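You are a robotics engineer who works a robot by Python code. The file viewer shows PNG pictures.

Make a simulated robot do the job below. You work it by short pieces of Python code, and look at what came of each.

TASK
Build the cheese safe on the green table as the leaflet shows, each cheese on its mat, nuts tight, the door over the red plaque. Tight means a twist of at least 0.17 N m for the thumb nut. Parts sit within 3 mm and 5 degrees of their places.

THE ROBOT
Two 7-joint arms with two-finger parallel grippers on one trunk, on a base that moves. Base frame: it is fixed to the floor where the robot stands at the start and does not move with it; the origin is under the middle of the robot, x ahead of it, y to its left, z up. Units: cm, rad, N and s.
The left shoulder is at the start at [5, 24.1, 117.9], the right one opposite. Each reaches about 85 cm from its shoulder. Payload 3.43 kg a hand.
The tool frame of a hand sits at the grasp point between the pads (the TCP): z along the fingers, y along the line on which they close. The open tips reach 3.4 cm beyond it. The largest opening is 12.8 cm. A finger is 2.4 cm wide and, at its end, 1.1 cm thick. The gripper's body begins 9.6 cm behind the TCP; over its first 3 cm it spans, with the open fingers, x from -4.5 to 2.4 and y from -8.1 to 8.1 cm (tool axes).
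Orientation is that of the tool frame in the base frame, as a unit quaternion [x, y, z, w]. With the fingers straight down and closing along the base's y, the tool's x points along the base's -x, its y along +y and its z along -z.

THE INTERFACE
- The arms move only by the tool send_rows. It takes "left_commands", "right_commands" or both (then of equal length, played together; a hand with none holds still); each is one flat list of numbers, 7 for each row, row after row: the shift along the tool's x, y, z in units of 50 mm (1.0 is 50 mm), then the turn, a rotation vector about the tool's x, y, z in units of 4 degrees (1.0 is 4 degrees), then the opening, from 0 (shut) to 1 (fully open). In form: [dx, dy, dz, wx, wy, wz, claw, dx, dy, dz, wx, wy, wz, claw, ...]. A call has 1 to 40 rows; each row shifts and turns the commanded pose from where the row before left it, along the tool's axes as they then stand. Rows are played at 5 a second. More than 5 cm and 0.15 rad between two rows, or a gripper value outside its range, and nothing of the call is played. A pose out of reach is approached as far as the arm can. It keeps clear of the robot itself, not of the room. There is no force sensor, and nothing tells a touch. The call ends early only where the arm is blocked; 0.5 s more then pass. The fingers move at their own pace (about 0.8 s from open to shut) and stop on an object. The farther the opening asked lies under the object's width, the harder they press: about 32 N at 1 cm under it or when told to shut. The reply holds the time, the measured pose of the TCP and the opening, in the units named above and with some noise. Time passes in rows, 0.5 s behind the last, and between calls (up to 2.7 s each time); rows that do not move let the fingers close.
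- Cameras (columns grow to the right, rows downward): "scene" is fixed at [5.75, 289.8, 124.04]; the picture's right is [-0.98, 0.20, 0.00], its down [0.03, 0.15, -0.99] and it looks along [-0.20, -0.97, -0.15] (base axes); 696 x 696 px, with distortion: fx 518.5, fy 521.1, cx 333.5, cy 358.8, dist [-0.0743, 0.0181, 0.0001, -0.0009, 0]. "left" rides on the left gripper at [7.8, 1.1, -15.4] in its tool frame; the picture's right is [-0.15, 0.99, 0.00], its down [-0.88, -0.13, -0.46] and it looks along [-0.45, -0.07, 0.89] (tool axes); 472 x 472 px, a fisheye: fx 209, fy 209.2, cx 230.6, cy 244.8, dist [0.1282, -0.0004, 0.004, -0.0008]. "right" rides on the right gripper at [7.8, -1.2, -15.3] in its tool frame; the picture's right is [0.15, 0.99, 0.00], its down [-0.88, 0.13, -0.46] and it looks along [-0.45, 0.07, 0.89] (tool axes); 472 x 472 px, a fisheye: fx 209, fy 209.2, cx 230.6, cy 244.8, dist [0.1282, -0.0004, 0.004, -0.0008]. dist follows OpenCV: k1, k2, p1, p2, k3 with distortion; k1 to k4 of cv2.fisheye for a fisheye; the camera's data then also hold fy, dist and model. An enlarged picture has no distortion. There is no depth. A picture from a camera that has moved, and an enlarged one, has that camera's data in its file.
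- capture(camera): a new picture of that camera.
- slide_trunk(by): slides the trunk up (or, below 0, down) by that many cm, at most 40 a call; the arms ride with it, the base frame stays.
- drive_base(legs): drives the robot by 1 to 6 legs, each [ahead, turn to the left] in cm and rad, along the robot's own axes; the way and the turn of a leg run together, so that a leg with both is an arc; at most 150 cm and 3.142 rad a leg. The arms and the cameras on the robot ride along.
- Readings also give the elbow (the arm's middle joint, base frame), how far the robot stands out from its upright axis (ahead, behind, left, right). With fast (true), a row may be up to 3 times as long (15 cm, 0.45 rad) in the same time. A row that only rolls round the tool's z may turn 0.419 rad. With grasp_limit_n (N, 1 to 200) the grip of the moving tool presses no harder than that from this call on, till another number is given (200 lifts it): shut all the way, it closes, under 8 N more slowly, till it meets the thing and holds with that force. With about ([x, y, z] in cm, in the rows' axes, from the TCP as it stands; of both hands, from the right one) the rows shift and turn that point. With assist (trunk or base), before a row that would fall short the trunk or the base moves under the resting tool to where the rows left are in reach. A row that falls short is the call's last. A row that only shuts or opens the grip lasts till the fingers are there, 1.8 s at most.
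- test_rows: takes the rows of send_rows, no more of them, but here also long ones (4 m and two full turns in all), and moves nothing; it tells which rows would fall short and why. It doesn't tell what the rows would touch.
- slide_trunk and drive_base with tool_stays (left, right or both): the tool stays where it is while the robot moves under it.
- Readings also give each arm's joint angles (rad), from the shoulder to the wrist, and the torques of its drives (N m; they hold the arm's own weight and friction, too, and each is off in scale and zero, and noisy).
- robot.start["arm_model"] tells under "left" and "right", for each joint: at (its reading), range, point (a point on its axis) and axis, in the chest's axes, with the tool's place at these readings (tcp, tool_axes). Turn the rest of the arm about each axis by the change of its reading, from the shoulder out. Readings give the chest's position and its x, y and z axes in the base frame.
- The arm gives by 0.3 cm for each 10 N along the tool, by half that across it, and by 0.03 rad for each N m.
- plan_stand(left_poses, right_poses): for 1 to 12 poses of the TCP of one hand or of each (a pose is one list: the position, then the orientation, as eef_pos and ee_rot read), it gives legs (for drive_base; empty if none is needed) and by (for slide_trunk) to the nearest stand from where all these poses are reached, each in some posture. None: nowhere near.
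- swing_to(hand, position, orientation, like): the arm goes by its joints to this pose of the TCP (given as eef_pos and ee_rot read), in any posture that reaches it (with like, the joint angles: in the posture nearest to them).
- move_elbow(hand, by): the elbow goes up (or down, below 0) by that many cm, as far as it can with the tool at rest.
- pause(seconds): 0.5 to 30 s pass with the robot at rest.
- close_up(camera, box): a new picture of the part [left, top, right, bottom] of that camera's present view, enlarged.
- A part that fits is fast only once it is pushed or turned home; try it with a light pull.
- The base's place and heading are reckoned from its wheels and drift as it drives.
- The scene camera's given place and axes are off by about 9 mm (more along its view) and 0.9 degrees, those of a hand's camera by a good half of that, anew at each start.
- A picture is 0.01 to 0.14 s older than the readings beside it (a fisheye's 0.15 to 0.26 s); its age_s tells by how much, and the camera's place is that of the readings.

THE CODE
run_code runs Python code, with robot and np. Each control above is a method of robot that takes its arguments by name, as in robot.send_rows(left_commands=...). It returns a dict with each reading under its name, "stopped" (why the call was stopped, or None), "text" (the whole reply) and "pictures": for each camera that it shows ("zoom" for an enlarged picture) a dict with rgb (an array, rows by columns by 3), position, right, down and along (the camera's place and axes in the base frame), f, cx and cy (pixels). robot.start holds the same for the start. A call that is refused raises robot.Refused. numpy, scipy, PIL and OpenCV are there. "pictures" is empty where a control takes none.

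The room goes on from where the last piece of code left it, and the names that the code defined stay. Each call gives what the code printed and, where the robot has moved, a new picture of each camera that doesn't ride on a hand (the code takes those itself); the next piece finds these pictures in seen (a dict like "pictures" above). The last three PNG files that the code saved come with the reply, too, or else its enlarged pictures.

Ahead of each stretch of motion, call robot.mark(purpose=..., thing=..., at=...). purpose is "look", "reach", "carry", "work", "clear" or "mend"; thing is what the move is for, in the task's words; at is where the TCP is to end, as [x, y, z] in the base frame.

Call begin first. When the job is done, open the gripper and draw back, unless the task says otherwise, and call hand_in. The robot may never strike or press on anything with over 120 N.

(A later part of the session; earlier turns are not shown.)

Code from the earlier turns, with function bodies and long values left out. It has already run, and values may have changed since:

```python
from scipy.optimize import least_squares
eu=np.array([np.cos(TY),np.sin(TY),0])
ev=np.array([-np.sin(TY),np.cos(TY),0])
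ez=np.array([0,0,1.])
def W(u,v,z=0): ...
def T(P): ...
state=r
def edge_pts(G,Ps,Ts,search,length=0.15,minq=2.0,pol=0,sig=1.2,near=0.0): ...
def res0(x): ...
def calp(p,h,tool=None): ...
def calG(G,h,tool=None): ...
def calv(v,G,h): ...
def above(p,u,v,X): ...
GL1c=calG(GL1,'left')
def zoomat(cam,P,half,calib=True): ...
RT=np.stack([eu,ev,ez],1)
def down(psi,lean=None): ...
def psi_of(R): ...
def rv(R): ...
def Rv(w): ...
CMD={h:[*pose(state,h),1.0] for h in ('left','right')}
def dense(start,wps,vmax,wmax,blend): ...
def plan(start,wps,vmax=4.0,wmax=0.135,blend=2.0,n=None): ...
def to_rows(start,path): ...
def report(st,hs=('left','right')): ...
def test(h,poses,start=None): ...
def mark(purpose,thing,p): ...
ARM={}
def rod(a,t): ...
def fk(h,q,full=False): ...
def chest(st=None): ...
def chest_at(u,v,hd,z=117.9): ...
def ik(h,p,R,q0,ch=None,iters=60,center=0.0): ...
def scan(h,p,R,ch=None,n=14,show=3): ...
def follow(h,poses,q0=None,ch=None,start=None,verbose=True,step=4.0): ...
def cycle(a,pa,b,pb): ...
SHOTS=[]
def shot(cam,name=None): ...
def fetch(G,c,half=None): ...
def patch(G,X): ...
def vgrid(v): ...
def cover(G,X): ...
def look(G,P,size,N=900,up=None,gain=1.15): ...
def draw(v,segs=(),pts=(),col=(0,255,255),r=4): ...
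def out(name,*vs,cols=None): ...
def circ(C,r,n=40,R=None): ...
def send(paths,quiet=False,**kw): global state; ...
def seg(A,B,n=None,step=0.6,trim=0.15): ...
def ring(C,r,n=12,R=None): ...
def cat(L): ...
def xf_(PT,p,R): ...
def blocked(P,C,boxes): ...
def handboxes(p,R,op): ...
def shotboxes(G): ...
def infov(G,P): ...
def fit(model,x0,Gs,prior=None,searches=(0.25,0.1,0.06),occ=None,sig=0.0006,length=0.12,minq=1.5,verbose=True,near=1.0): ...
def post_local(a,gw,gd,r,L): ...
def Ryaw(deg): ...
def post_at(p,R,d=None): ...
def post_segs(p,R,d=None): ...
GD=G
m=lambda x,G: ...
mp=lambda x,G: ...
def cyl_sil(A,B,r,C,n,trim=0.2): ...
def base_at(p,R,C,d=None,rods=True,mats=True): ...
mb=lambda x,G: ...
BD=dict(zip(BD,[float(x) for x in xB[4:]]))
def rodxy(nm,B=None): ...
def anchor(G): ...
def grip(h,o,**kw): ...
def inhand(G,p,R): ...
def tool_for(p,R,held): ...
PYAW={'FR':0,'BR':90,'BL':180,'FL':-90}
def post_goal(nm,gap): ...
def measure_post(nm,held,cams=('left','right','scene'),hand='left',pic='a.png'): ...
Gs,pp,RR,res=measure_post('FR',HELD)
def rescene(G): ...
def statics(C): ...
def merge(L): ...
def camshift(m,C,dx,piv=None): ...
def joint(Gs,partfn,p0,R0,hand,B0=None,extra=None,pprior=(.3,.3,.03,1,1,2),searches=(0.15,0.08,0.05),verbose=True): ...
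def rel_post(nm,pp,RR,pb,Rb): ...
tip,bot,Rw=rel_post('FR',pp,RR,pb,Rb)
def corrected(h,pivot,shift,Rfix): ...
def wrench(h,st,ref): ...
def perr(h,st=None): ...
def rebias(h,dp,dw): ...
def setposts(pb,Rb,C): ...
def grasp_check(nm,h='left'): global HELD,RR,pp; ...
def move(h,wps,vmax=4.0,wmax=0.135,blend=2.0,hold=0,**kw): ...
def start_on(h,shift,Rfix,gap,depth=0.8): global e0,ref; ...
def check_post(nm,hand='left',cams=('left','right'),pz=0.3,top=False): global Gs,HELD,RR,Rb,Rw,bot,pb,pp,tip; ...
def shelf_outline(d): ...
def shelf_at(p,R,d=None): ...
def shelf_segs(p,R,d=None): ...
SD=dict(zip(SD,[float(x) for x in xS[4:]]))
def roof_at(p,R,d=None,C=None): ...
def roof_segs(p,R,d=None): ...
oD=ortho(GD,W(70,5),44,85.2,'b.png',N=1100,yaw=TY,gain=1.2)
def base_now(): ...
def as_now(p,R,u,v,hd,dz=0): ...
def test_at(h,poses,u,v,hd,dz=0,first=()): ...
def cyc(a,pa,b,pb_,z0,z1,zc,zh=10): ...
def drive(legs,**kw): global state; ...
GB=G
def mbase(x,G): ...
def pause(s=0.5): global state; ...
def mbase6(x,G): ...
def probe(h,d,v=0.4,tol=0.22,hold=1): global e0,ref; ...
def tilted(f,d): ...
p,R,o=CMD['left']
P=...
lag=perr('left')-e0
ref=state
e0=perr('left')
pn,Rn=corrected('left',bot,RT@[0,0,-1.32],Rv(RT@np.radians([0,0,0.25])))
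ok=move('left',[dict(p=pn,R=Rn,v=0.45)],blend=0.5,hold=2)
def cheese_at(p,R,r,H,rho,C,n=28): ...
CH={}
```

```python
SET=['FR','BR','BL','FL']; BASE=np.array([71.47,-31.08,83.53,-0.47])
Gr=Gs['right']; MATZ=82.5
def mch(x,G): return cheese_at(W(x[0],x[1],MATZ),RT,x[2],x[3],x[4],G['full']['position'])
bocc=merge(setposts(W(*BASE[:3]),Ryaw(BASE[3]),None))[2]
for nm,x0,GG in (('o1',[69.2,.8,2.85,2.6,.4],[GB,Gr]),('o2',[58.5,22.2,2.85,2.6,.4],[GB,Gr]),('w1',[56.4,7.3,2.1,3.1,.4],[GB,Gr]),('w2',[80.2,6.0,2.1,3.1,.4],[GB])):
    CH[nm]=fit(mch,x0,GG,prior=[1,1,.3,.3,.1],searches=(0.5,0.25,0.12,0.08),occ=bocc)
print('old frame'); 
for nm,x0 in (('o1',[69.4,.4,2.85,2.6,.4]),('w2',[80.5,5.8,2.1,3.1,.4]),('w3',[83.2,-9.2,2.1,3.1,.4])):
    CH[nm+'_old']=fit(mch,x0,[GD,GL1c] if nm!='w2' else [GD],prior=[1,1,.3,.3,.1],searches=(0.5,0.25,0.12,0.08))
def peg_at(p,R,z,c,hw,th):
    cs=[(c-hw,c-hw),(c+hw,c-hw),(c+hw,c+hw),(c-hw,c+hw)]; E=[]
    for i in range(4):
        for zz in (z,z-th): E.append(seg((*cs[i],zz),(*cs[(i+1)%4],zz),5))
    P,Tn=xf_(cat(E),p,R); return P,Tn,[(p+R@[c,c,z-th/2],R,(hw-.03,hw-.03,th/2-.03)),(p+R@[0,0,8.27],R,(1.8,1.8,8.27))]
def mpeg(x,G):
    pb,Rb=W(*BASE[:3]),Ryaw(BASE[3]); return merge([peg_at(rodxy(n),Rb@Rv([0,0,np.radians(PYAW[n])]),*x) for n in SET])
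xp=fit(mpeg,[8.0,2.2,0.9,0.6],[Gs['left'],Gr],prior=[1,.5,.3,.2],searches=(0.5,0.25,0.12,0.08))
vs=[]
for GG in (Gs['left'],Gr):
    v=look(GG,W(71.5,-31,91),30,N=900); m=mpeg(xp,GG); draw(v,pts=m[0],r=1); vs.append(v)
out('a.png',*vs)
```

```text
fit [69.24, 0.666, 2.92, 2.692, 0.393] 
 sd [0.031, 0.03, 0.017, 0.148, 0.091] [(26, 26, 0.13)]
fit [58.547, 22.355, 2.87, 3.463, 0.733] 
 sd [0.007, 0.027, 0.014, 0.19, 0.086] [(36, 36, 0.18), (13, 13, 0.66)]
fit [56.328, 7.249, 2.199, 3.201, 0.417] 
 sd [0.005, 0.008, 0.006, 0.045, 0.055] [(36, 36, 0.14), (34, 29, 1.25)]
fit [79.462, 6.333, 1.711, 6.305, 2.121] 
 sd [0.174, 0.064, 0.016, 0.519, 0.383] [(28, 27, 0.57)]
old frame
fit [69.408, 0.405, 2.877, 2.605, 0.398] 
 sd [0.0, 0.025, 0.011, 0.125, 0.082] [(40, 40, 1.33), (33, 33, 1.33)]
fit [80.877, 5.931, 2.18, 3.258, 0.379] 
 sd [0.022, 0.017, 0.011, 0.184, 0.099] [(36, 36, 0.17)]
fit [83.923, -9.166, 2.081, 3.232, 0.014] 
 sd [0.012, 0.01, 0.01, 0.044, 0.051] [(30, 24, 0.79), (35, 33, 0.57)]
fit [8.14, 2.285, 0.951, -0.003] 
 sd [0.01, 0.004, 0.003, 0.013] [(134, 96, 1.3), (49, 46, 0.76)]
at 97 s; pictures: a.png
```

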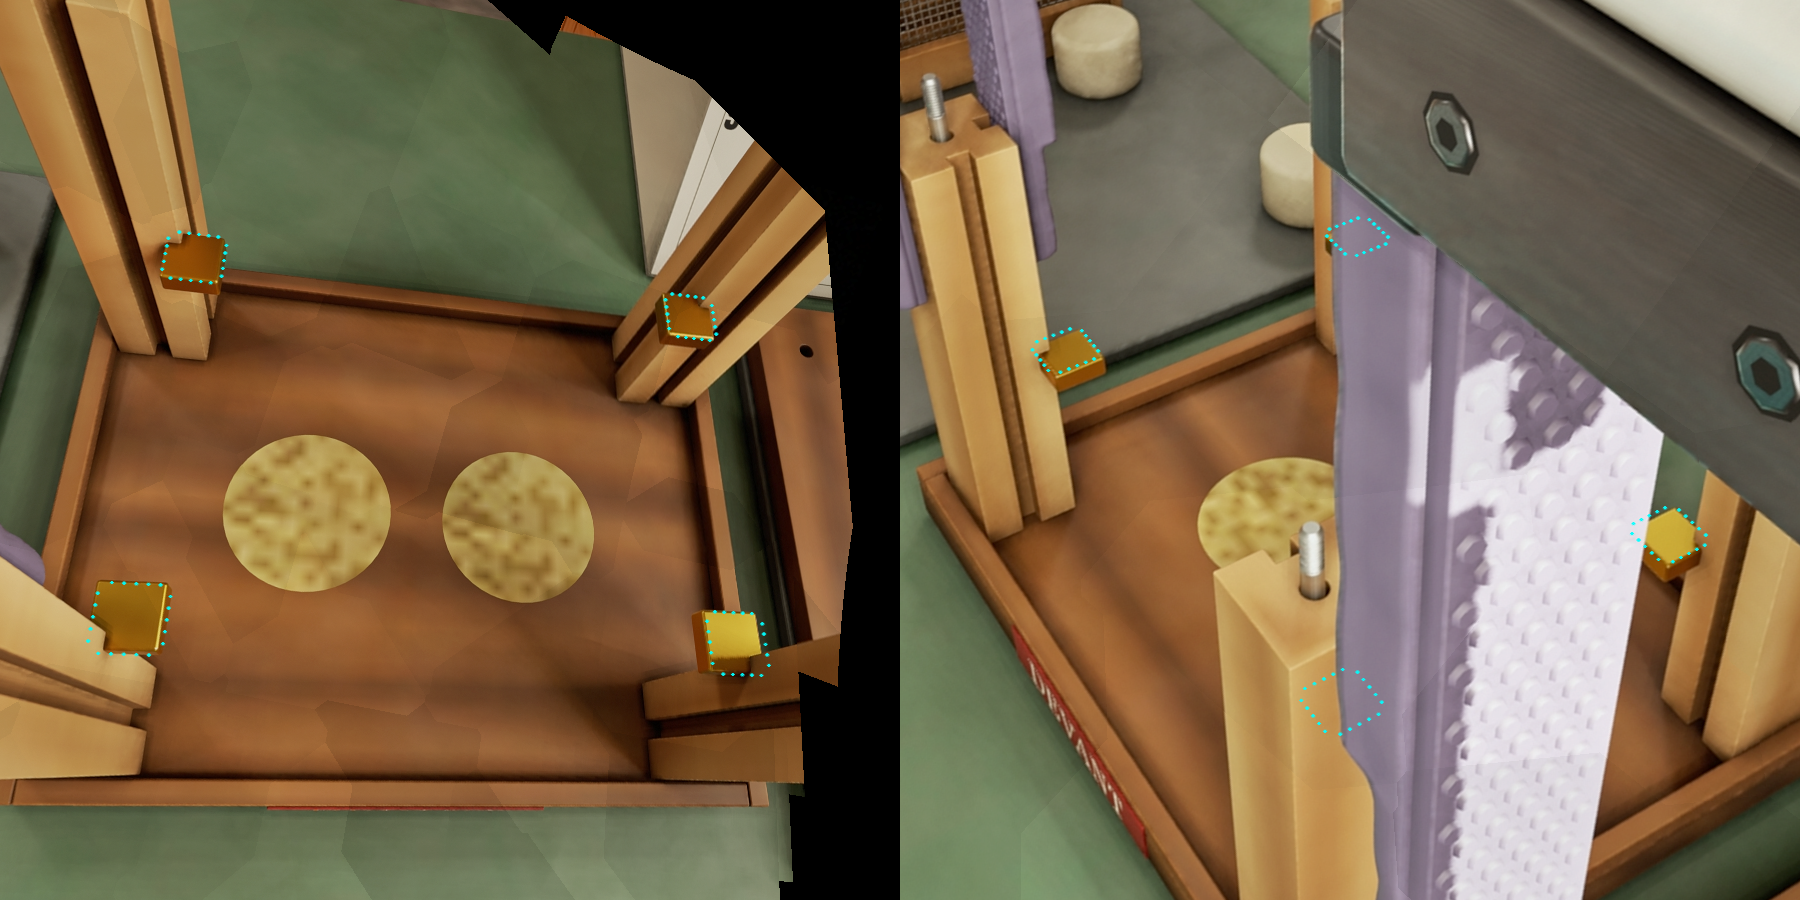

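```python
tl,Rl=Gs['left']['tool']
def boxsegs(c,R,hf):
    S=[]; hf=np.array(hf,float)
    for ax in range(3):
        for s1 in (-1,1):
            for s2 in (-1,1):
                a=np.zeros(3); a[(ax+1)%3]=s1; a[(ax+2)%3]=s2; b=a.copy(); a[ax]=-1; b[ax]=1
                S.append([c+R@(a*hf),c+R@(b*hf)])
    return S
S=shot('scene'); vs=[]
for GG in (Gr,S):
    v=look(GG,tl+Rl@[2,0,-12],36,N=900,up=ez)
    draw(v,boxsegs(tl+Rl@[-1.05,0,-11.1],Rl,(3.45,8.1,1.5))); draw(v,boxsegs(tl+Rl@[7.8,1.1,-16.5],Rl,(2.2,2.2,2.2)),col=(255,0,0)); vs.append(v)
out('a.png',*vs)
for nm,GG,q in (('p1n',oD,(254,583)),('p1f',oD,(266,16)),('p2n',oD,(75,580)),('p2f',oD,(88,12))):
    P_=GG['to'](*q); C=GD['full']['position']; print(nm,T(C+(P_-C)*(C[2]-99)/(C[2]-P_[2])))
vB=look(GB,W(76,14,95),30,N=900,up=eu); vD=look(GD,W(77,15,95),36,N=900,up=ez); out('b.png',vB,vD)
```

```text
p1n [70.45 10.44 99.  ]
p1f [84.34 10.15 99.  ]
p2n [70.53 14.83 99.  ]
p2f [84.44 14.51 99.  ]
at 97 s; pictures: a.png, b.png
```

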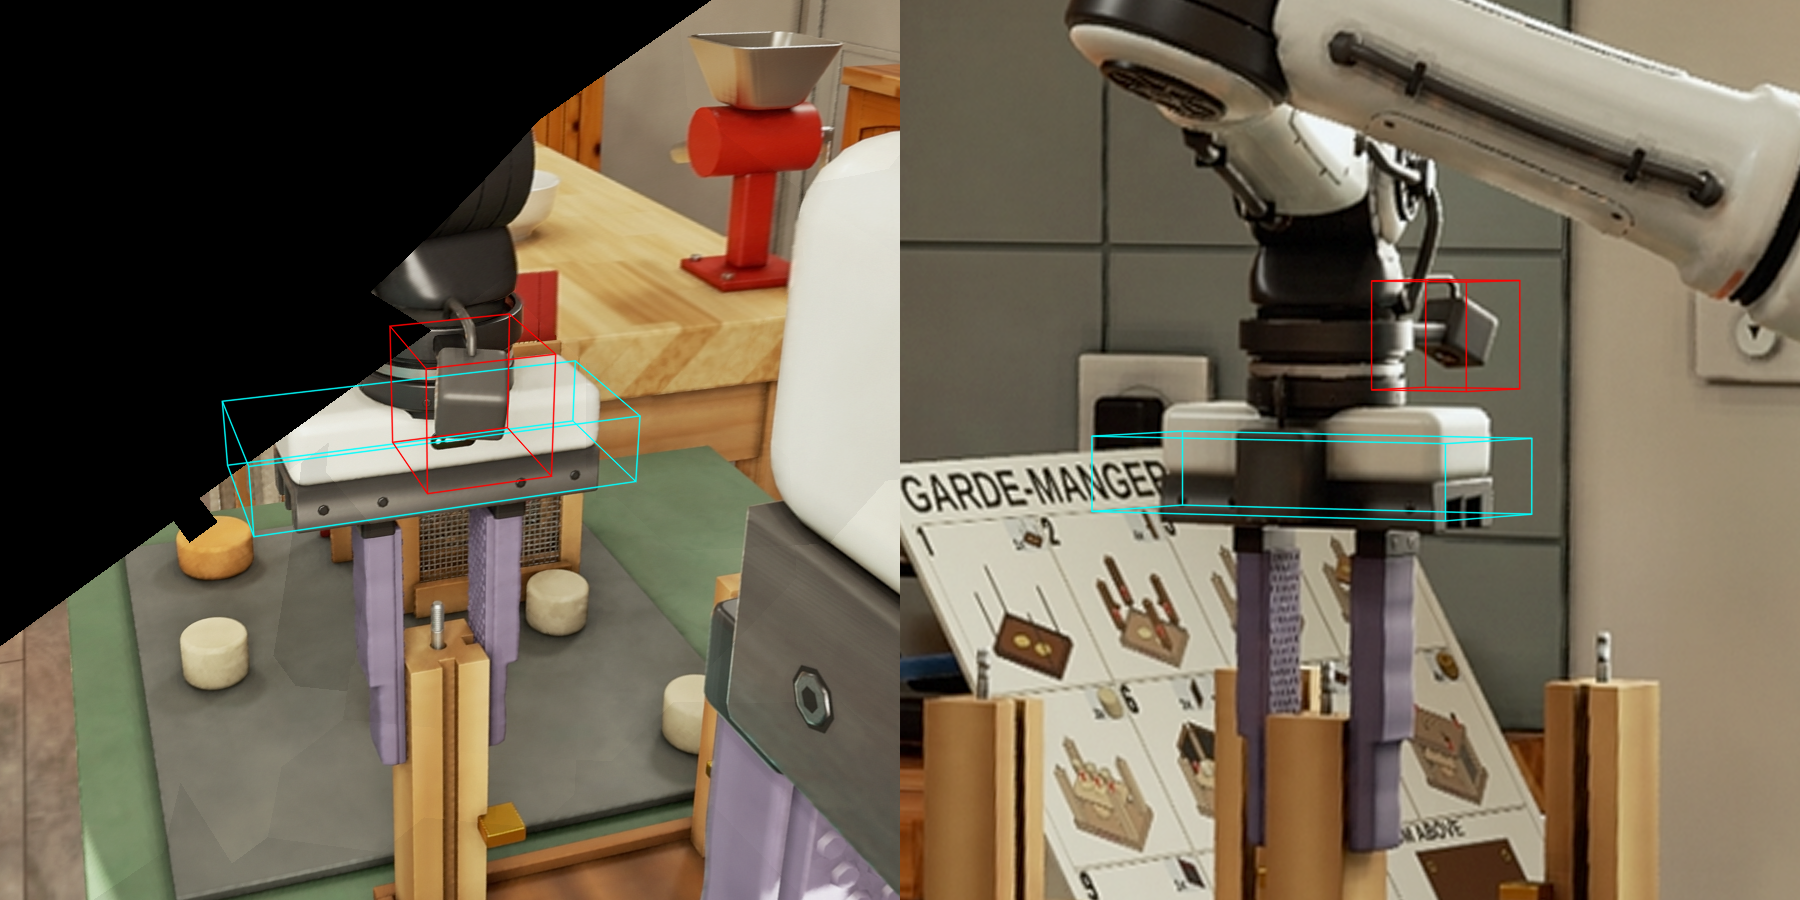

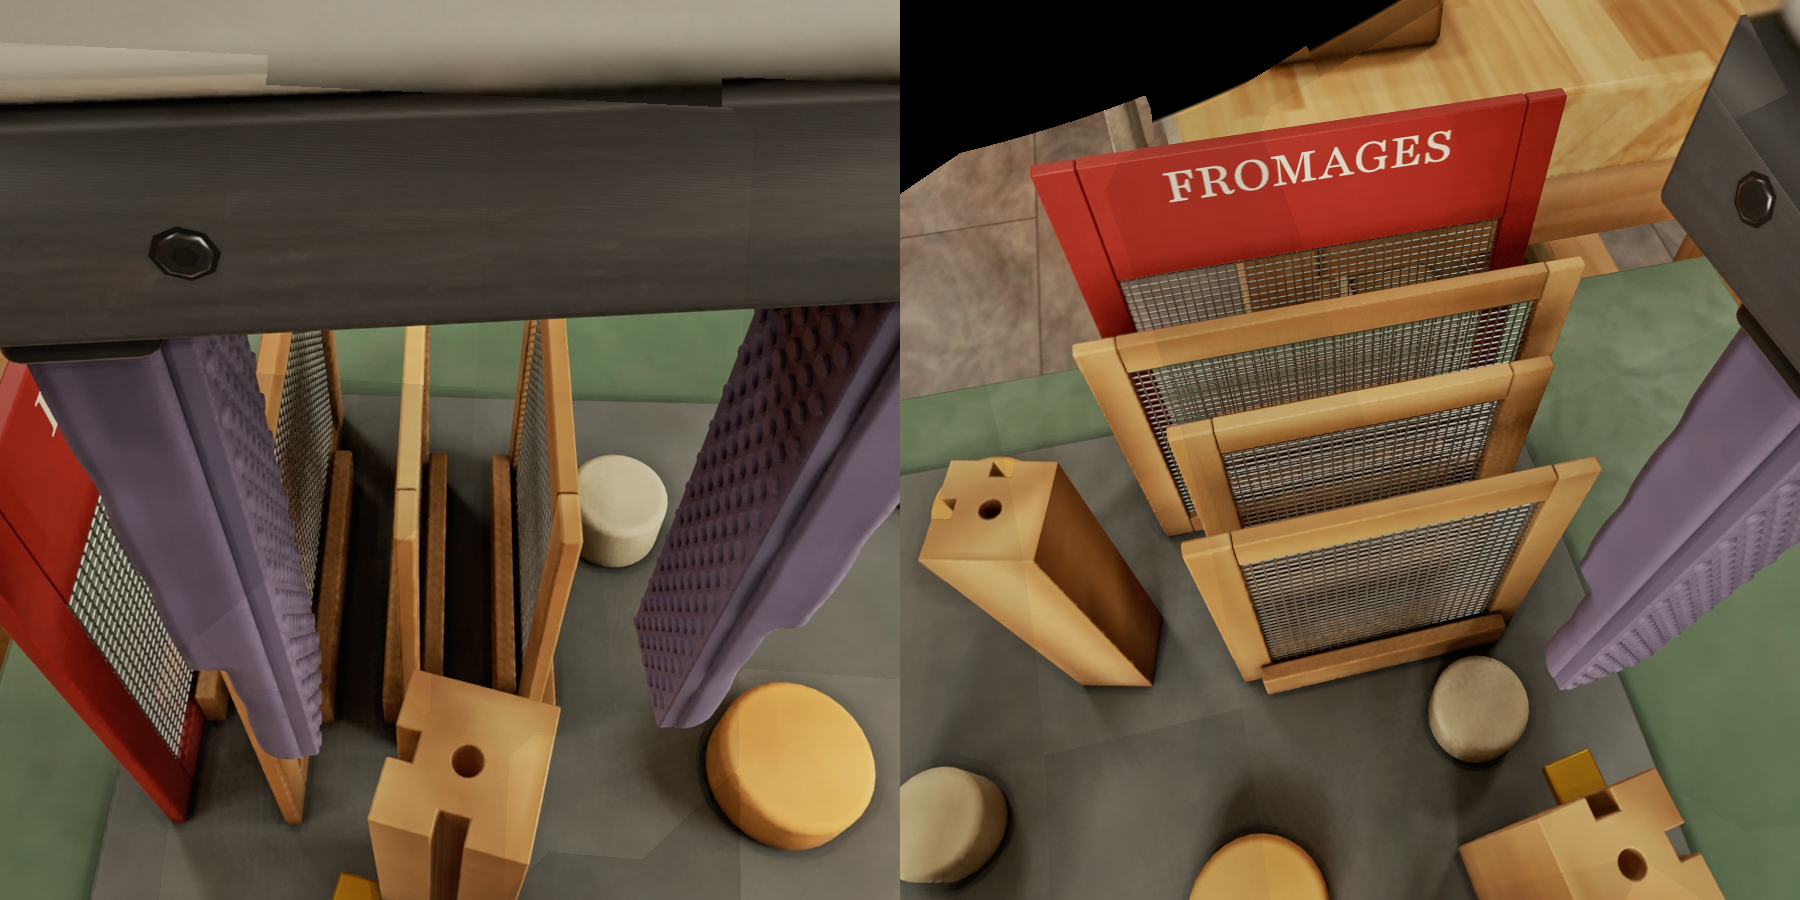

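```python
rebias('left',[.08,.06,0],[.1,-.1,-.15])
OR=dict(r=2.9,H=2.65,rho=0.4); WH=dict(r=2.19,H=3.2,rho=0.4)
c1=W(69.24,0.68,MATZ); p0=CMD['left'][0]; R1=down(195)
pg=c1+[0,0,3.85]
wps=[dict(p=[p0[0],p0[1],107.5],o=0.46),dict(p=W(66,-9,107),R=down(235),w=0.145),dict(p=pg+[0,0,8],R=R1,o=0.64,w=0.145),dict(p=pg+[0,0,2.5],v=3),dict(p=pg,v=1.8,o=0.6)]
def matpos(s,B=None):
    B=BASE if B is None else B; return W(*B[:3])+Ryaw(B[3])@[0,s*BD['mv'],0]
t=test('left',[(wps[0]['p'],CMD['left'][1]),(pg+[0,0,8],R1),(pg,R1),(pg+[0,0,8],R1),(matpos(-1)+[0,0,11],down(180)),(matpos(-1)+[0,0,3.85],down(180)),(matpos(-1)+[0,0,11],down(180)),(W(71,-8,96),down(185)),(W(58.5,22.3,96),down(205)),(W(58.5,22.3,86.3),down(205)),(W(58.5,22.3,96),down(205)),(W(71,-8,96),down(185)),(matpos(1)+[0,0,11],down(185)),(matpos(1)+[0,0,3.85],down(185))])
mark('clear','corner post',wps[0]['p']); grip('left',0.44,quiet=True)
mark('reach','orange cheese',pg)
ok=move('left',wps)
def cheese_check(c0,d,h='left',pz=0.05,occ=None):
    G=shot(h); C=G['full']['position']
    x=fit(lambda x,G: cheese_at(c0+RT@x[:3],RT,d['r']+x[3],d['H'],d['rho'],C,n=40),np.zeros(4),[G],prior=[.5,.5,pz,.05],searches=(0.35,0.15,0.08),occ=occ)
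    c=c0+RT@x[:3]; tp_,tR=G['tool']; print('cheese',T(c),'in tool',tR.T@(c-tp_)); return G,c
if ok:
    grip('left',0.0,grasp_limit_n=14)
    G,c=cheese_check(c1,OR); HELD=inhand(G,c,RT)
    v=look(G,c,14,N=600); draw(v,pts=cheese_at(c,RT,**OR,C=G['full']['position'])[0],r=1); out('a.png',v)
```

```text
every row is in reach
t 102.2 rows 17 chest z 117.88
left T [69.23  0.64 86.37] psi -165.1 open 7.66 | err [-0.01 -0.04  0.02] deg [-0.04  0.11 -0.1 ] q [1.735, 1.0, -2.046, 1.74, -1.536, 1.225, -2.211] tau [12.1, -0.47, 5.55, -0.29, -0.1, 0.14, 0.03]
t 104.1 rows 1 chest z 117.88
left T [69.22  0.65 86.38] psi -165.1 open 5.66 | err [-0.02 -0.03  0.03] deg [-0.11 -0.04 -0.1 ] q [1.735, 1.0, -2.046, 1.74, -1.536, 1.225, -2.211] tau [11.77, -0.44, 5.77, -0.66, -0.11, 0.05, -0.03]
fit [0.045, -0.142, 0.029, 0.042] 
 sd [0.0, 0.0, 0.0, 0.0] [(40, 34, 0.6)]
cheese [69.29  0.54 82.53] in tool [ 0.05 -0.02  3.82]
at 104 s; pictures: scene, a.png
```

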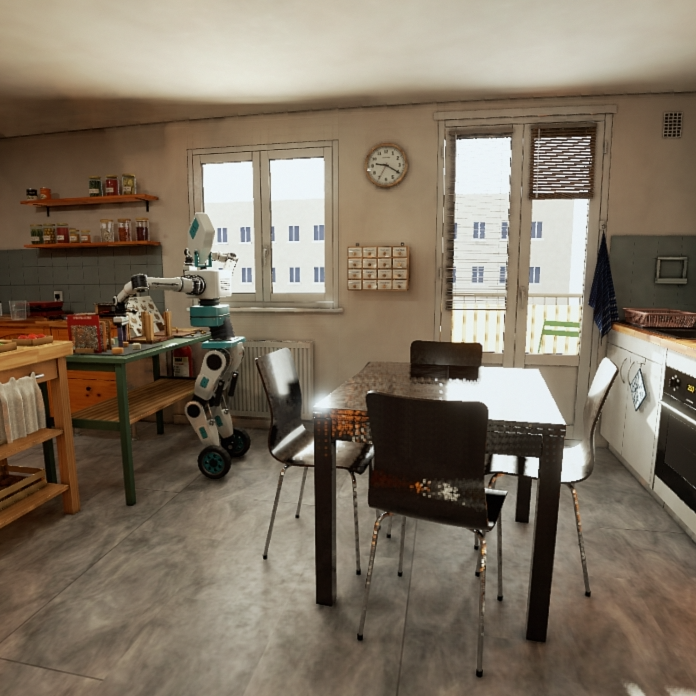

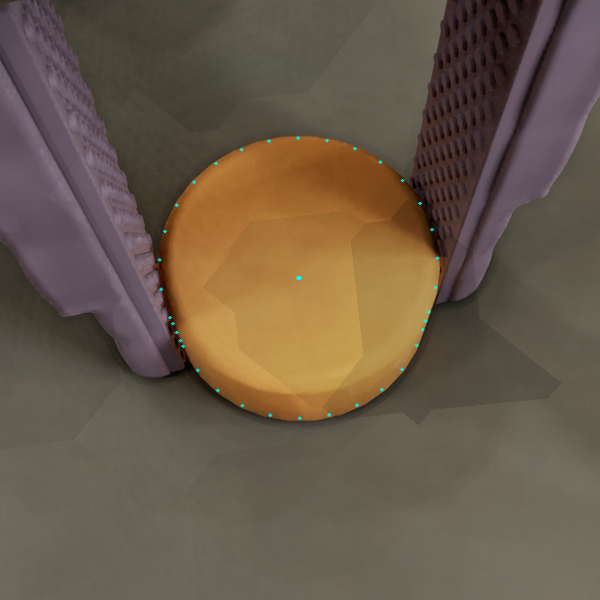

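```python
def base_check(G,pz=0.15):
    def m(x,G):
        pb,Rb=W(*x[:3]),Rv(RT@np.radians([x[4],x[5],0]))@Ryaw(x[3]); return merge([base_at(pb,Rb,G['full']['position'])]+setposts(pb,Rb,None))
    return m
def place_check(target_fn,d,h='left',extra_occ=()):
    G=shot(h); tp_,tR=G['tool']; c0=tp_+tR@HELD[0]; C=G['full']['position']
    x=fit(lambda x,G: cheese_at(c0+RT@x[:3],RT,d['r']+x[3],d['H'],d['rho'],C,n=40),np.zeros(4),[G],prior=[.3,.3,.03,.05],searches=(0.25,0.12,0.08),verbose=False); c=c0+RT@x[:3]
    occ=[(c+[0,0,d['H']/2],RT,(d['r']*.9,d['r']*.9,d['H']/2))]+list(extra_occ)
    xb=fit(base_check(G),[*BASE,0,0],[G],prior=[.5,.5,.15,1,.15,.15],searches=(0.3,0.12,0.06),occ=occ)
    tg=target_fn(xb); print('cheese - mat',T(c-tg),'in tool',tR.T@(c-tp_))
    v=look(G,c,24,N=700); draw(v,pts=cheese_at(c,RT,**d,C=C)[0],r=1); draw(v,[circ(tg,d['r']+.5)],col=(255,0,0)); out('a.png',v)
    return c,tg,xb
Rg=down(180); pg=matpos(-1)+[0,0,0.4]-Rg@HELD[0]
mark('carry','orange cheese onto its mat',pg-[0,0,0.4])
p0=CMD['left'][0]
ok=move('left',[dict(p=p0+[0,0,2],v=2),dict(p=W(70.3,-3,93.5),R=down(188)),dict(p=W(71.4,-14,95),R=Rg),dict(p=pg+[0,0,6.5]+1.5*ev),dict(p=pg+[0,0,2],v=3),dict(p=pg,v=1.5)],hold=2)
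c,tg,xb=place_check(lambda xb:matpos(-1,xb),OR)
```

```text
t 107.8 rows 18 chest z 117.9
left T [ 71.6  -35.82  87.83] psi 180.0 open 5.66 | err [ 0.12 -0.26  0.08] deg [-0.31 -0.18 -0.04] q [1.642, 0.024, -1.888, 1.325, -1.419, 1.279, -1.918] tau [15.42, 1.19, 5.82, -1.23, -0.04, 0.09, -0.02]
fit [71.672, -31.148, 83.632, -0.56, 0.133, 0.315] 
 sd [0.003, 0.004, 0.007, 0.016, 0.045, 0.025] [(128, 89, 1.06)]
cheese - mat [-0.07 -0.14  0.36] in tool [ 0.06 -0.02  3.81]
at 108 s; pictures: scene, a.png
```

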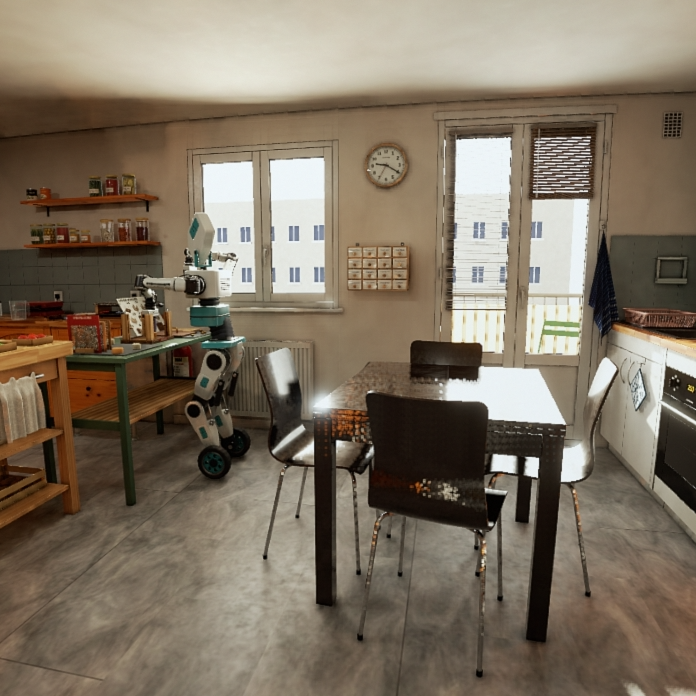

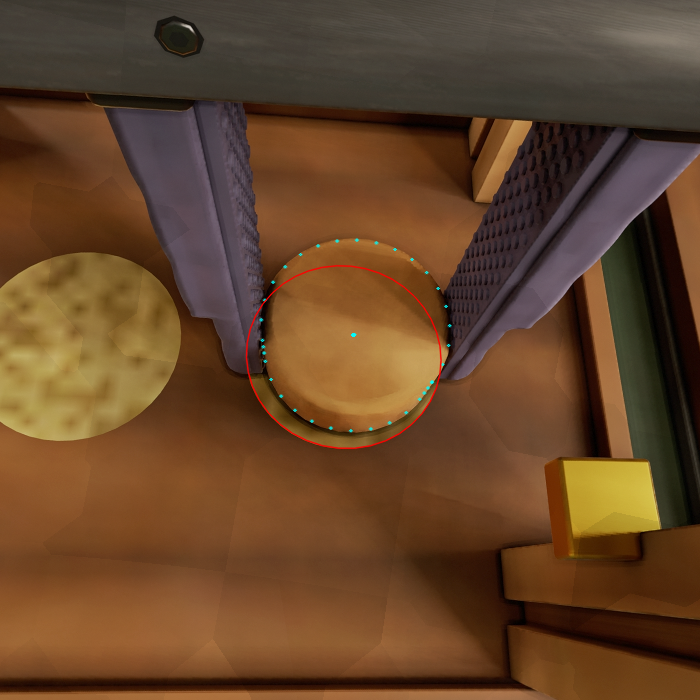

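```python
ok=move('left',[dict(p=CMD['left'][0]+RT@[.07,.15,-0.15],n=1),dict(p=CMD['left'][0]+RT@[.07,.15,-0.42],n=1)],blend=0.01)
mark('clear','orange cheese',CMD['left'][0]+[0,0,8]); grip('left',0.56,quiet=True)
G=shot('left'); c1f=cheese_check(tg,OR,pz=0.1)[1]; xb=fit(base_check(G),[*xb[:4],0,0],[G],prior=[.5,.5,.15,1,.15,.15],searches=(0.3,0.12,0.06),occ=[(c1f+[0,0,1.3],RT,(2.6,2.6,1.3))]); print('cheese - mat',T(c1f-matpos(-1,xb)))
rebias('left',[.06,-.13,.04],[-.15,-.1,0])
c2=W(58.55,22.3,MATZ); R2=down(208); pg=c2+[0,0,3.85]; p0=CMD['left'][0]
mark('reach','second orange cheese',pg)
ok=move('left',[dict(p=p0+[0,0,6.5],v=3),dict(p=W(71.4,-14,96),R=down(182)),dict(p=W(63,5,97.5),R=down(196)),dict(p=pg+[0,0,8],R=R2,o=0.64),dict(p=pg+[0,0,2.5],v=3),dict(p=pg,v=1.8,o=0.6)])
if ok:
    grip('left',0.0)
    G,c=cheese_check(c2,OR); HELD=inhand(G,c,RT)
    v=look(G,c,14,N=600); draw(v,pts=cheese_at(c,RT,**OR,C=G['full']['position'])[0],r=1); out('a.png',v)
```

```text
t 108.7 rows 3 chest z 117.9
left T [ 71.61 -35.5   87.21] psi 180.0 open 5.66 | err [ 0.06 -0.09 -0.12] deg [-0.2  -0.16 -0.04] q [1.634, 0.028, -1.892, 1.323, -1.424, 1.274, -1.923] tau [15.19, 0.3, 5.37, -1.2, -0.07, 0.05, -0.01]
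fit [-0.372, 0.199, 0.642, -0.117] 
 sd [0.105, 0.024, 0.243, 0.045] [(48, 47, 0.26)]
cheese [ 71.26 -35.45  84.27] in tool [0.41 0.06 2.98]
fit [71.716, -31.134, 83.521, -0.549, 0.023, 0.054] 
 sd [0.004, 0.005, 0.007, 0.014, 0.034, 0.027] [(122, 82, 1.19)]
cheese - mat [-0.42  0.18  0.75]
t 114.6 rows 23 chest z 118.05
left T [58.45 22.31 86.48] psi -151.8 open 7.67 | err [-0.1   0.01  0.13] deg [0.11 0.31 0.2 ] q [1.754, 1.573, -2.005, 1.663, -1.597, 1.321, -2.599] tau [7.05, -1.42, 5.83, 0.03, -0.17, 0.14, 0.02]
t 116.2 rows 1 chest z 118.05
left T [58.45 22.31 86.48] psi -151.8 open 5.72 | err [-0.1   0.01  0.13] deg [0.16 0.2  0.2 ] q [1.754, 1.574, -2.005, 1.663, -1.597, 1.321, -2.599] tau [6.52, -1.69, 5.77, -0.36, -0.14, 0.04, 0.02]
fit [0.138, 0.05, 0.032, 0.042] 
 sd [0.04, 0.013, 0.092, 0.017] [(38, 35, 0.6)]
cheese [58.69 22.35 82.53] in tool [-0.17 -0.03  3.95]
at 116 s; pictures: scene, a.png
```

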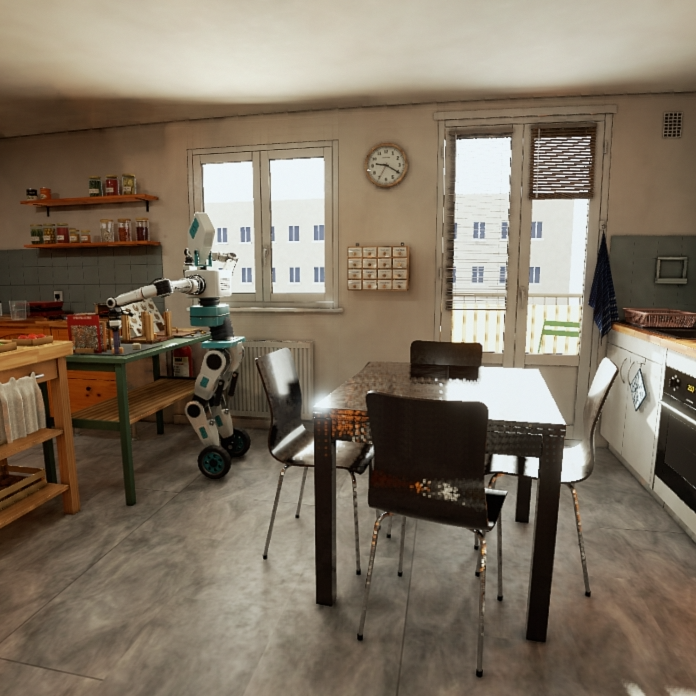

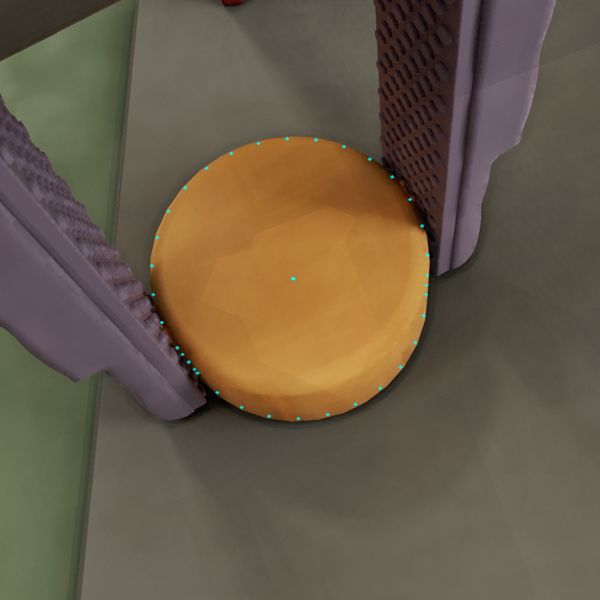

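```python
def fit(model,x0,Gs,prior=None,searches=(0.25,0.1,0.06),occ=None,sig=0.0006,length=0.12,minq=1.5,verbose=True,near=1.0):
    x0=np.array(x0,float); x=x0.copy()
    for s in searches:
        O=[]
        for G in Gs:
            m=model(x,G); P,Tn=m[0],m[1]; C=G['full']['position']
            vis=infov(G,P)&~blocked(P,C,(list(m[2]) if len(m)>2 else [])+shotboxes(G)+(occ or []))
            idx=np.where(vis)[0]; ss=max(s,np.linalg.norm(P.mean(0)-C)*0.0012)
            E=edge_pts(G,P[idx],Tn[idx],ss,length=length,minq=minq,near=near)
            if E: O.append((G,idx[[e[0] for e in E]],np.array([(e[1]-C)/np.linalg.norm(e[1]-C) for e in E]),np.array([e[1] for e in E])))
        def res(y,k=None):
            r=[]
            for G,idx,d,X in O:
                m=model(y,G); n=np.cross(m[0][idx]-G['full']['position'],m[1][idx]); n/=np.linalg.norm(n,axis=1)[:,None]
                e=(n*d).sum(1)/(sig*(0.35 if G.get('cam')=='scene' else 1))
                r.append(e if k is None else np.sign(e)*k*np.sqrt(np.log1p((e/k)**2)))
            if prior is not None: r.append((y-x0)/np.array(prior))
            return np.concatenate(r)
        for k in (8,2.5,1.2): so=least_squares(res,x,args=(k,),x_scale='jac'); x=so.x
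    r=res(x); k=0; info=[]
    for G,idx,d,X in O: rr=r[k:k+len(idx)]; k+=len(idx); info.append((len(idx),int((abs(rr)<2).sum()),round(float(np.median(abs(rr))),2)))
    sd=np.sqrt(np.diag(np.linalg.pinv(so.jac.T@so.jac)))
    if verbose: print('fit',np.round(x,3).tolist(),'\n sd',np.round(sd,3).tolist(),info)
    fit.O=O; return x
BASE=np.array([71.55,-31.1,83.53,-0.52])
Rg=down(186); pg=matpos(1)+[0,0,0.4]-Rg@HELD[0]
mark('carry','second orange cheese onto its mat',pg-[0,0,0.4])
p0=CMD['left'][0]
ok=move('left',[dict(p=p0+[0,0,2],v=2),dict(p=W(59.5,17,94.5),R=down(204)),dict(p=W(65,1,96),R=down(194)),dict(p=W(71.4,-12,95.5),R=Rg),dict(p=pg+[0,0,6.5]+1.5*ev),dict(p=pg+[0,0,2],v=3),dict(p=pg,v=1.5)],hold=2)
c,tg,xb=place_check(lambda xb:matpos(1,xb),OR,extra_occ=[(matpos(-1)+[0,0,1.3],RT,(2.6,2.6,1.3))])
G=SHOTS[-1]; cc=cheese_check(matpos(-1,xb),OR,pz=0.01)[1]; print('first cheese - mat',T(cc-matpos(-1,xb)))
```

```text
t 120.7 rows 22 chest z 118.03
left T [ 71.39 -26.48  87.9 ] psi -173.9 open 5.72 | err [-0.03  0.1   0.02] deg [0.   0.   0.14] q [1.62, 0.311, -1.843, 1.553, -1.518, 1.314, -1.848] tau [15.47, 0.83, 5.74, -0.67, -0.07, 0.11, -0.03]
fit [71.814, -31.081, 83.611, -0.632, 0.085, 0.072] 
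 sd [0.003, 0.003, 0.006, 0.011, 0.018, 0.017] [(109, 75, 0.73)]
cheese - mat [-0.19  0.07  0.36] in tool [-0.16 -0.02  3.95]
fit [-0.087, 0.128, 0.001, 0.035] 
 sd [0.006, 0.007, 0.01, 0.004] [(37, 35, 0.68)]
cheese [ 71.68 -35.46  83.61] in tool [ 0.8  -8.92  4.3 ]
first cheese - mat [-0.09  0.13  0.  ]
at 121 s; pictures: scene, a.png
```

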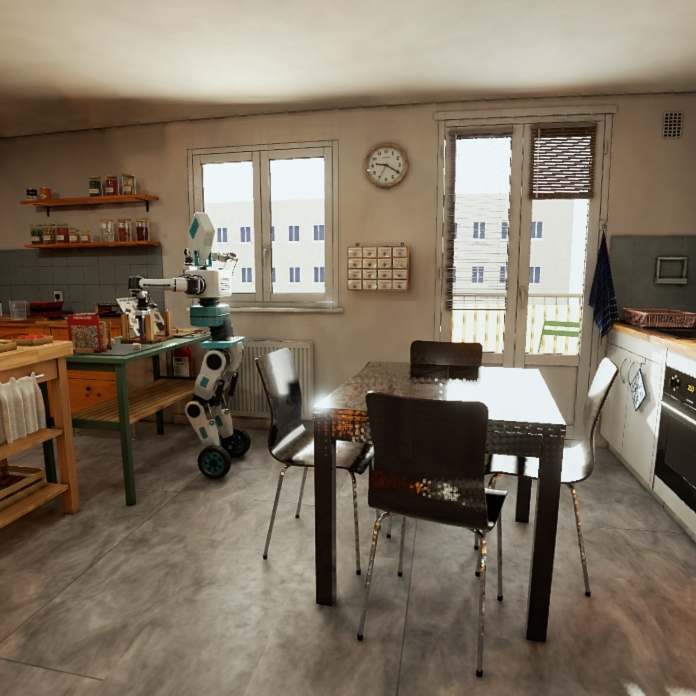

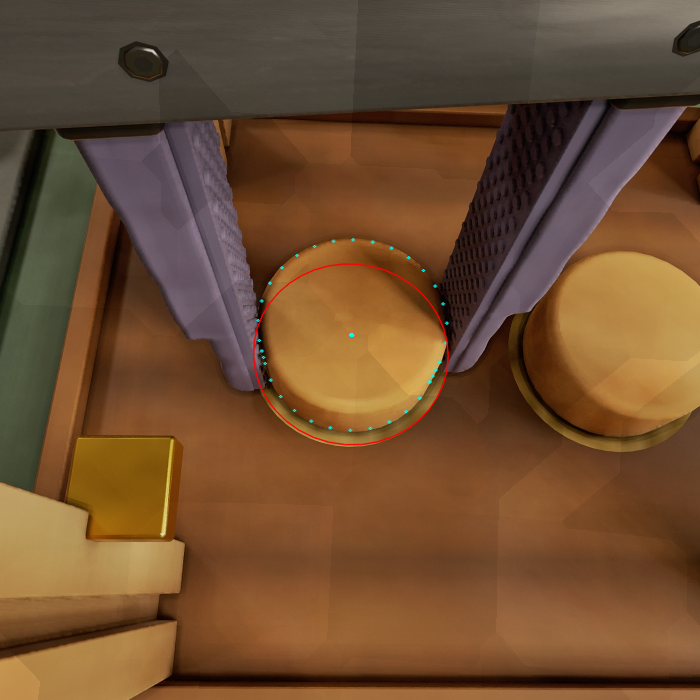

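```python
def mat_fit(G,m0,r,occ_c,d):
    C=G['full']['position']
    def m(x,G):
        P,Tn=ring(m0+RT@[x[0],x[1],0],r,72); keep=np.ones(len(P),bool)
        for cc in occ_c:   # hide what the cheeses cover
            for z in np.linspace(0,d['H'],5):
                q=P+(C-P)*((cc[2]+z-P[:,2])/(C[2]-P[:,2]))[:,None]; keep&=np.linalg.norm((q-cc)[:,:2],axis=1)>d['r']+0.12
        P=P.copy(); m.keep=getattr(m,'keep',keep); return P[m.keep],Tn[m.keep]
    x=fit(m,[0,0],[G],prior=[.3,.3],searches=(0.18,0.1,0.06),minq=3); return m0+RT@[x[0],x[1],0]
mL=mat_fit(G,tg-0.1*eu,BD['mr'],[c,cc],OR); mR=mat_fit(G,matpos(-1,xb)-0.1*eu,BD['mr'],[c,cc],OR)
print('second',T(c-mL),'first',T(cc-mR),'mats',T(mL),T(mR))
d=T(mL-c)
ok=move('left',[dict(p=CMD['left'][0]+RT@[d[0],d[1]*.8,-0.15],n=1),dict(p=CMD['left'][0]+RT@[d[0],d[1]*.8,-0.42],n=1)],blend=0.01)
mark('clear','orange cheese',CMD['left'][0]+[0,0,8]); grip('left',0.56,quiet=True)
G=shot('left'); c2f=cheese_check(mL,OR,pz=0.01)[1]; c1f=cheese_check(mR,OR,pz=0.01)[1]
mL=mat_fit(G,mL,BD['mr'],[c2f,c1f],OR); mR=mat_fit(G,mR,BD['mr'],[c2f,c1f],OR); print('second',T(c2f-mL),'first',T(c1f-mR))
v=look(G,(mL+mR)/2,22,N=900)
for cc,mm in ((c2f,mL),(c1f,mR)): draw(v,pts=cheese_at(cc,RT,**OR,C=G['full']['position'])[0],r=1); draw(v,[circ(mm,BD['mr'])],col=(255,0,0))
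out('a.png',v)
```

```text
fit [0.039, 0.053] 
 sd [0.003, 0.004] [(26, 26, 0.12)]
fit [0.046, 0.059] 
 sd [0.003, 0.004] [(27, 27, 0.13)]
second [-0.13  0.01  0.36] first [-0.03  0.07  0.  ] mats [ 71.8  -26.52  83.61] [ 71.71 -35.53  83.61]
t 121.8 rows 3 chest z 118.03
left T [ 71.64 -26.7   87.39] psi -173.9 open 5.72 | err [ 0.1  -0.11 -0.07] deg [ 0.03 -0.11  0.14] q [1.611, 0.305, -1.847, 1.539, -1.524, 1.309, -1.854] tau [14.3, -0.08, 5.87, -0.94, -0.03, 0.12, -0.06]
fit [0.035, -0.209, 0.001, 0.005] 
 sd [0.006, 0.003, 0.01, 0.003] [(48, 45, 0.39)]
cheese [ 71.84 -26.73  83.61] in tool [-0.1  -0.01  3.81]
fit [-0.022, -0.069, 0.001, 0.028] 
 sd [0.007, 0.007, 0.01, 0.004] [(33, 32, 0.61)]
cheese [ 71.69 -35.6   83.61] in tool [ 1.   -8.81  3.81]
fit [0.022, -0.168] 
 sd [0.003, 0.003] [(38, 38, 0.35)]
fit [0.025, -0.144] 
 sd [0.003, 0.005] [(25, 25, 0.17)]
second [ 0.01 -0.04  0.  ] first [-0.05  0.07  0.  ]
at 122 s; pictures: scene, a.png
```

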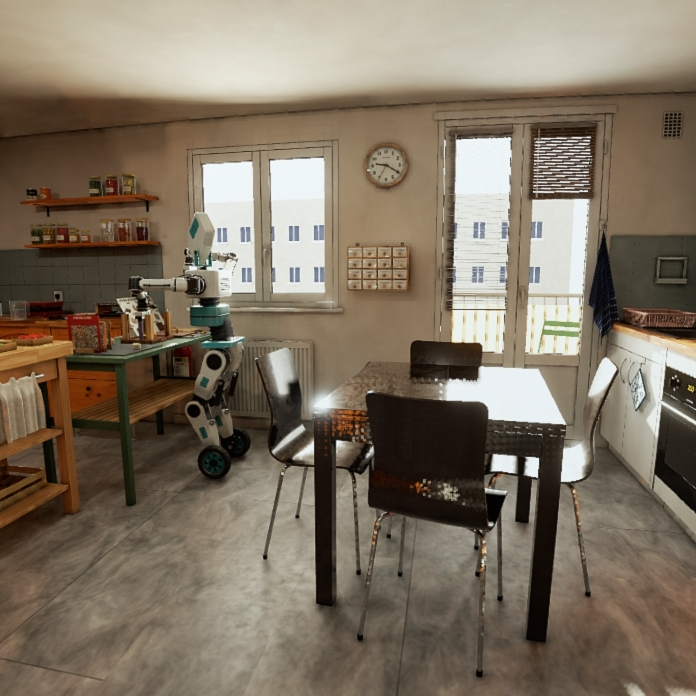

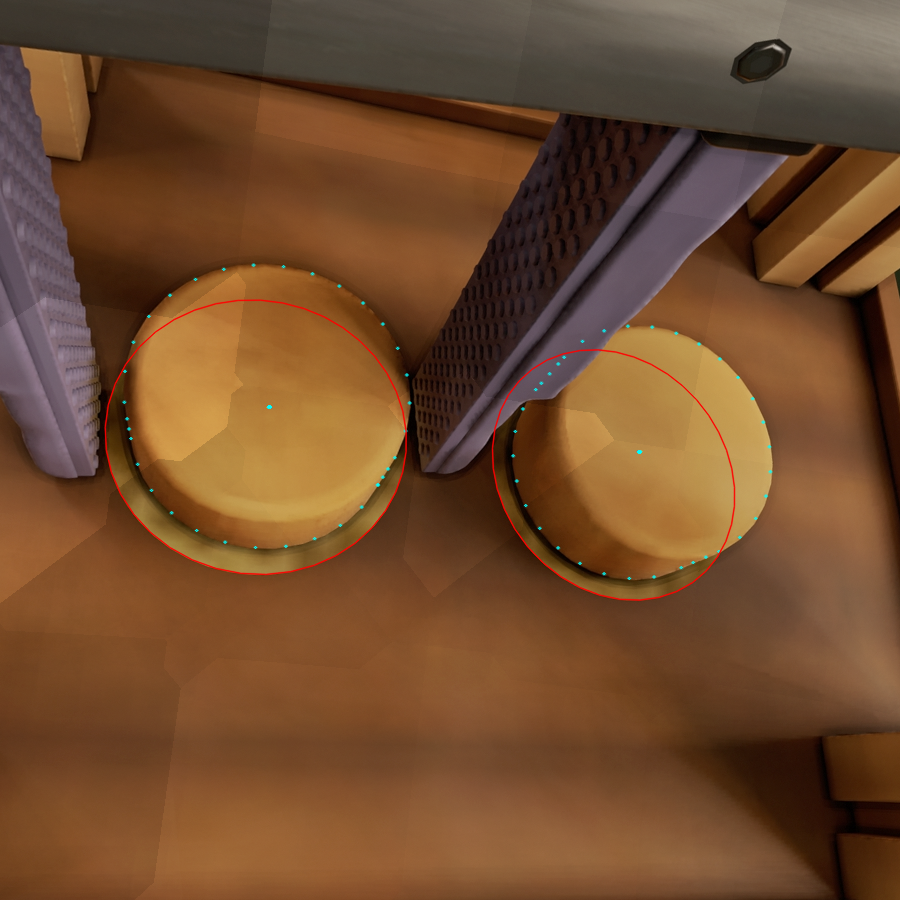

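```python
BASE=np.array([71.62,-31.12,83.55,-0.55]); SHELF0=np.array([71.8,-80.3,83.97,89.2])
BETA=np.radians(6); CP=np.array([1.19,0,2.9])
def shelf_grip(h,gap=0.0):
    "tool pose in the shelf's frame; gap>0 stands off, <0 presses"
    s=-1 if h=='left' else 1
    x=np.array([0,-s*np.cos(BETA),np.sin(BETA)]); z=np.array([0,-s*np.sin(BETA),-np.cos(BETA)]); R=np.stack([x,np.cross(z,x),z],1)
    c=np.array([0,s*(SD['sl']+gap),-SD['th']]); return c-R@CP,R
def hands_for(p,R,gap=0.0): return {h:(p+R@shelf_grip(h,gap)[0],R@shelf_grip(h,gap)[1]) for h in ('left','right')}
ps,Rs=W(*SHELF0[:3]),Ryaw(SHELF0[3]); pd_,Rd=W(BASE[0],BASE[1],92.2),Ryaw(180+BASE[3])
for h,(p,R) in hands_for(ps,Rs).items(): print(h,T(p),psi_of(R))
Q0={h:np.array(state[h+'_joint angles']) for h in CMD}
def best_ik(h,p,R,ch,q0):
    q,e,m,el=ik(h,p,R,q0,ch,iters=90,center=0.2); return q,e,m,el
for u0,v0 in ((24,-50),(24,-54),(24,-58),(21,-58)):
    for hd in (-35,-45,-55):
        ch=chest_at(u0,v0,hd); s=''
        for dz in (0,21):
            for h,(p,R) in hands_for(ps+[0,0,dz],Rs).items():
                q,e,m,el=best_ik(h,p,R,ch,Q0[h]); s+=' | %s e%.1f m%.2f j%d q2 %.2f q4 %.2f'%(h[0],e,m.min(),m.argmin()+1,q[1],q[3])
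        print(u0,v0,hd,s)
for u0,v0 in ((24,-54),(24,-58)):
    for hd in (5,15,25):
        ch=chest_at(u0,v0,hd); s=''
        for dz in (0,13):
            for h,(p,R) in hands_for(pd_+[0,0,dz],Rd).items():
                q,e,m,el=best_ik(h,p,R,ch,Q0[h]); s+=' | %s e%.1f m%.2f j%d q2 %.2f q4 %.2f'%(h[0],e,m.min(),m.argmin()+1,q[1],q[3])
        print('place',u0,v0,hd,s)
```

```text
left [ 84.11 -80.47  85.98] 179.2
right [ 59.49 -80.13  85.98] -0.8000000000000136
24 -50 -35  | l e5.6 m0.00 j4 q2 -0.19 q4 0.03 | r e12.8 m0.00 j1 q2 2.57 q4 1.99 | l e6.3 m0.00 j4 q2 -0.19 q4 0.03 | r e7.3 m0.00 j1 q2 2.57 q4 1.82
24 -50 -45  | l e0.6 m0.27 j4 q2 0.12 q4 0.30 | r e20.5 m0.00 j1 q2 2.57 q4 2.03 | l e1.2 m0.04 j4 q2 0.01 q4 0.07 | r e15.7 m0.00 j1 q2 2.57 q4 1.89
24 -50 -55  | l e0.0 m0.61 j6 q2 0.57 q4 0.84 | r e28.8 m0.00 j1 q2 2.57 q4 2.00 | l e0.0 m0.28 j6 q2 0.53 q4 0.77 | r e43.1 m0.00 j1 q2 2.57 q4 1.95
24 -54 -35  | l e2.1 m0.00 j4 q2 -0.14 q4 0.03 | r e15.1 m0.00 j1 q2 2.57 q4 2.06 | l e3.0 m0.00 j4 q2 -0.14 q4 0.03 | r e10.3 m0.00 j1 q2 2.57 q4 1.91
24 -54 -45  | l e0.0 m0.59 j6 q2 0.36 q4 0.71 | r e22.4 m0.00 j1 q2 2.57 q4 2.10 | l e0.0 m0.26 j6 q2 0.31 q4 0.61 | r e17.8 m0.00 j1 q2 2.57 q4 1.96
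24 -54 -55  | l e0.0 m0.64 j6 q2 0.73 q4 1.06 | r e30.4 m0.00 j1 q2 2.57 q4 2.07 | l e0.0 m0.30 j6 q2 0.69 q4 1.00 | r e43.1 m0.00 j1 q2 2.57 q4 2.02
24 -58 -35  | l e0.0 m0.46 j4 q2 0.13 q4 0.49 | r e17.8 m0.00 j1 q2 2.57 q4 2.12 | l e0.0 m0.21 j6 q2 0.04 q4 0.32 | r e12.9 m0.00 j1 q2 2.57 q4 1.98
24 -58 -45  | l e0.0 m0.62 j6 q2 0.54 q4 0.96 | r e25.6 m0.00 j1 q2 2.57 q4 2.24 | l e0.0 m0.30 j6 q2 0.50 q4 0.89 | r e20.1 m0.00 j1 q2 2.57 q4 2.03
24 -58 -55  | l e0.0 m0.66 j6 q2 0.87 q4 1.24 | r e32.2 m0.00 j1 q2 2.57 q4 2.13 | l e0.0 m0.30 j6 q2 0.83 q4 1.18 | r e50.8 m0.00 j2 q2 2.57 q4 1.82
21 -58 -35  | l e1.6 m0.00 j4 q2 -0.06 q4 0.03 | r e20.2 m0.00 j1 q2 2.57 q4 2.08 | l e2.5 m0.00 j4 q2 -0.06 q4 0.03 | r e15.4 m0.00 j1 q2 2.57 q4 1.94
21 -58 -45  | l e0.0 m0.59 j6 q2 0.47 q4 0.75 | r e28.2 m0.00 j1 q2 2.57 q4 2.20 | l e0.0 m0.26 j6 q2 0.42 q4 0.66 | r e36.5 m0.00 j1 q2 2.57 q4 1.97
21 -58 -55  | l e0.0 m0.64 j6 q2 0.83 q4 1.08 | r e35.1 m0.00 j1 q2 2.57 q4 2.25 | l e0.0 m0.28 j6 q2 0.79 q4 1.02 | r e59.2 m0.00 j2 q2 2.57 q4 1.73
place 24 -54 5  | l e0.0 m0.59 j6 q2 0.94 q4 1.53 | r e20.5 m0.00 j1 q2 2.57 q4 1.94 | l e0.0 m0.37 j6 q2 0.88 q4 1.44 | r e19.1 m0.00 j1 q2 2.57 q4 1.84
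place 24 -54 15  | l e0.0 m0.59 j6 q2 0.63 q4 1.31 | r e12.1 m0.00 j1 q2 2.57 q4 1.87 | l e0.0 m0.40 j6 q2 0.57 q4 1.21 | r e10.3 m0.00 j1 q2 2.57 q4 1.75
place 24 -54 25  | l e0.0 m0.56 j6 q2 0.31 q4 1.02 | r e3.4 m0.00 j1 q2 2.57 q4 1.81 | l e0.0 m0.37 j6 q2 0.25 q4 0.90 | r e1.5 m0.00 j1 q2 2.57 q4 1.67
place 24 -58 5  | l e0.0 m0.57 j6 q2 0.99 q4 1.46 | r e24.7 m0.00 j1 q2 2.57 q4 1.96 | l e0.0 m0.34 j6 q2 0.92 q4 1.37 | r e23.4 m0.00 j1 q2 2.57 q4 1.86
place 24 -58 15  | l e0.0 m0.57 j6 q2 0.67 q4 1.23 | r e16.4 m0.00 j1 q2 2.57 q4 1.89 | l e0.0 m0.37 j6 q2 0.61 q4 1.13 | r e15.0 m0.00 j1 q2 2.57 q4 1.77
place 24 -58 25  | l e0.0 m0.54 j6 q2 0.33 q4 0.93 | r e7.7 m0.00 j1 q2 2.57 q4 1.82 | l e0.0 m0.35 j6 q2 0.27 q4 0.80 | r e5.9 m0.00 j1 q2 2.57 q4 1.69
at 122 s; pictures: none, as the robot has not moved
```

```python
ch=chest_at(24,-54,-50); p,R=hands_for(ps+[0,0,8],Rs)['right']; S_=scan('right',p,R,ch,n=25,show=6)
ch=chest_at(24,-54,15); p,R=hands_for(pd_+[0,0,13],Rd)['right']; print(); S_=scan('right',p,R,ch,n=25,show=6)
print(ARM['right']['ax'],ARM['left']['ax'])
```

```text
q [ 1.57 -0.03 -1.59  1.43  1.52 -1.47 -2.54] margin 0.37 j2 elbow [ 30.95 -95.05 117.97]
    q [ 1.56 -0.03 -1.58  1.43 -1.64  1.48  0.6 ] margin 0.37 j2 elbow [ 30.95 -95.05 117.65]

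    q [ 1.89  0.28 -1.61  1.42 -1.26  1.56 -0.16] margin 0.45 j6 elbow [ 64.67 -74.98 127.27]
[[ 0.   -1.    0.  ]
 [-1.    0.    0.01]
 [ 0.   -0.87  0.5 ]
 [-0.5   0.43  0.75]
 [ 0.75  0.65  0.13]
 [-0.66  0.75  0.  ]
 [ 0.    0.   -1.  ]] [[ 0.   -1.    0.  ]
 [-0.55  0.    0.84]
 [-0.83 -0.15 -0.54]
 [ 0.56 -0.17 -0.81]
 [ 0.06  0.98 -0.17]
 [ 1.   -0.07  0.  ]
 [-0.    0.    1.  ]]
at 122 s; pictures: none, as the robot has not moved
```

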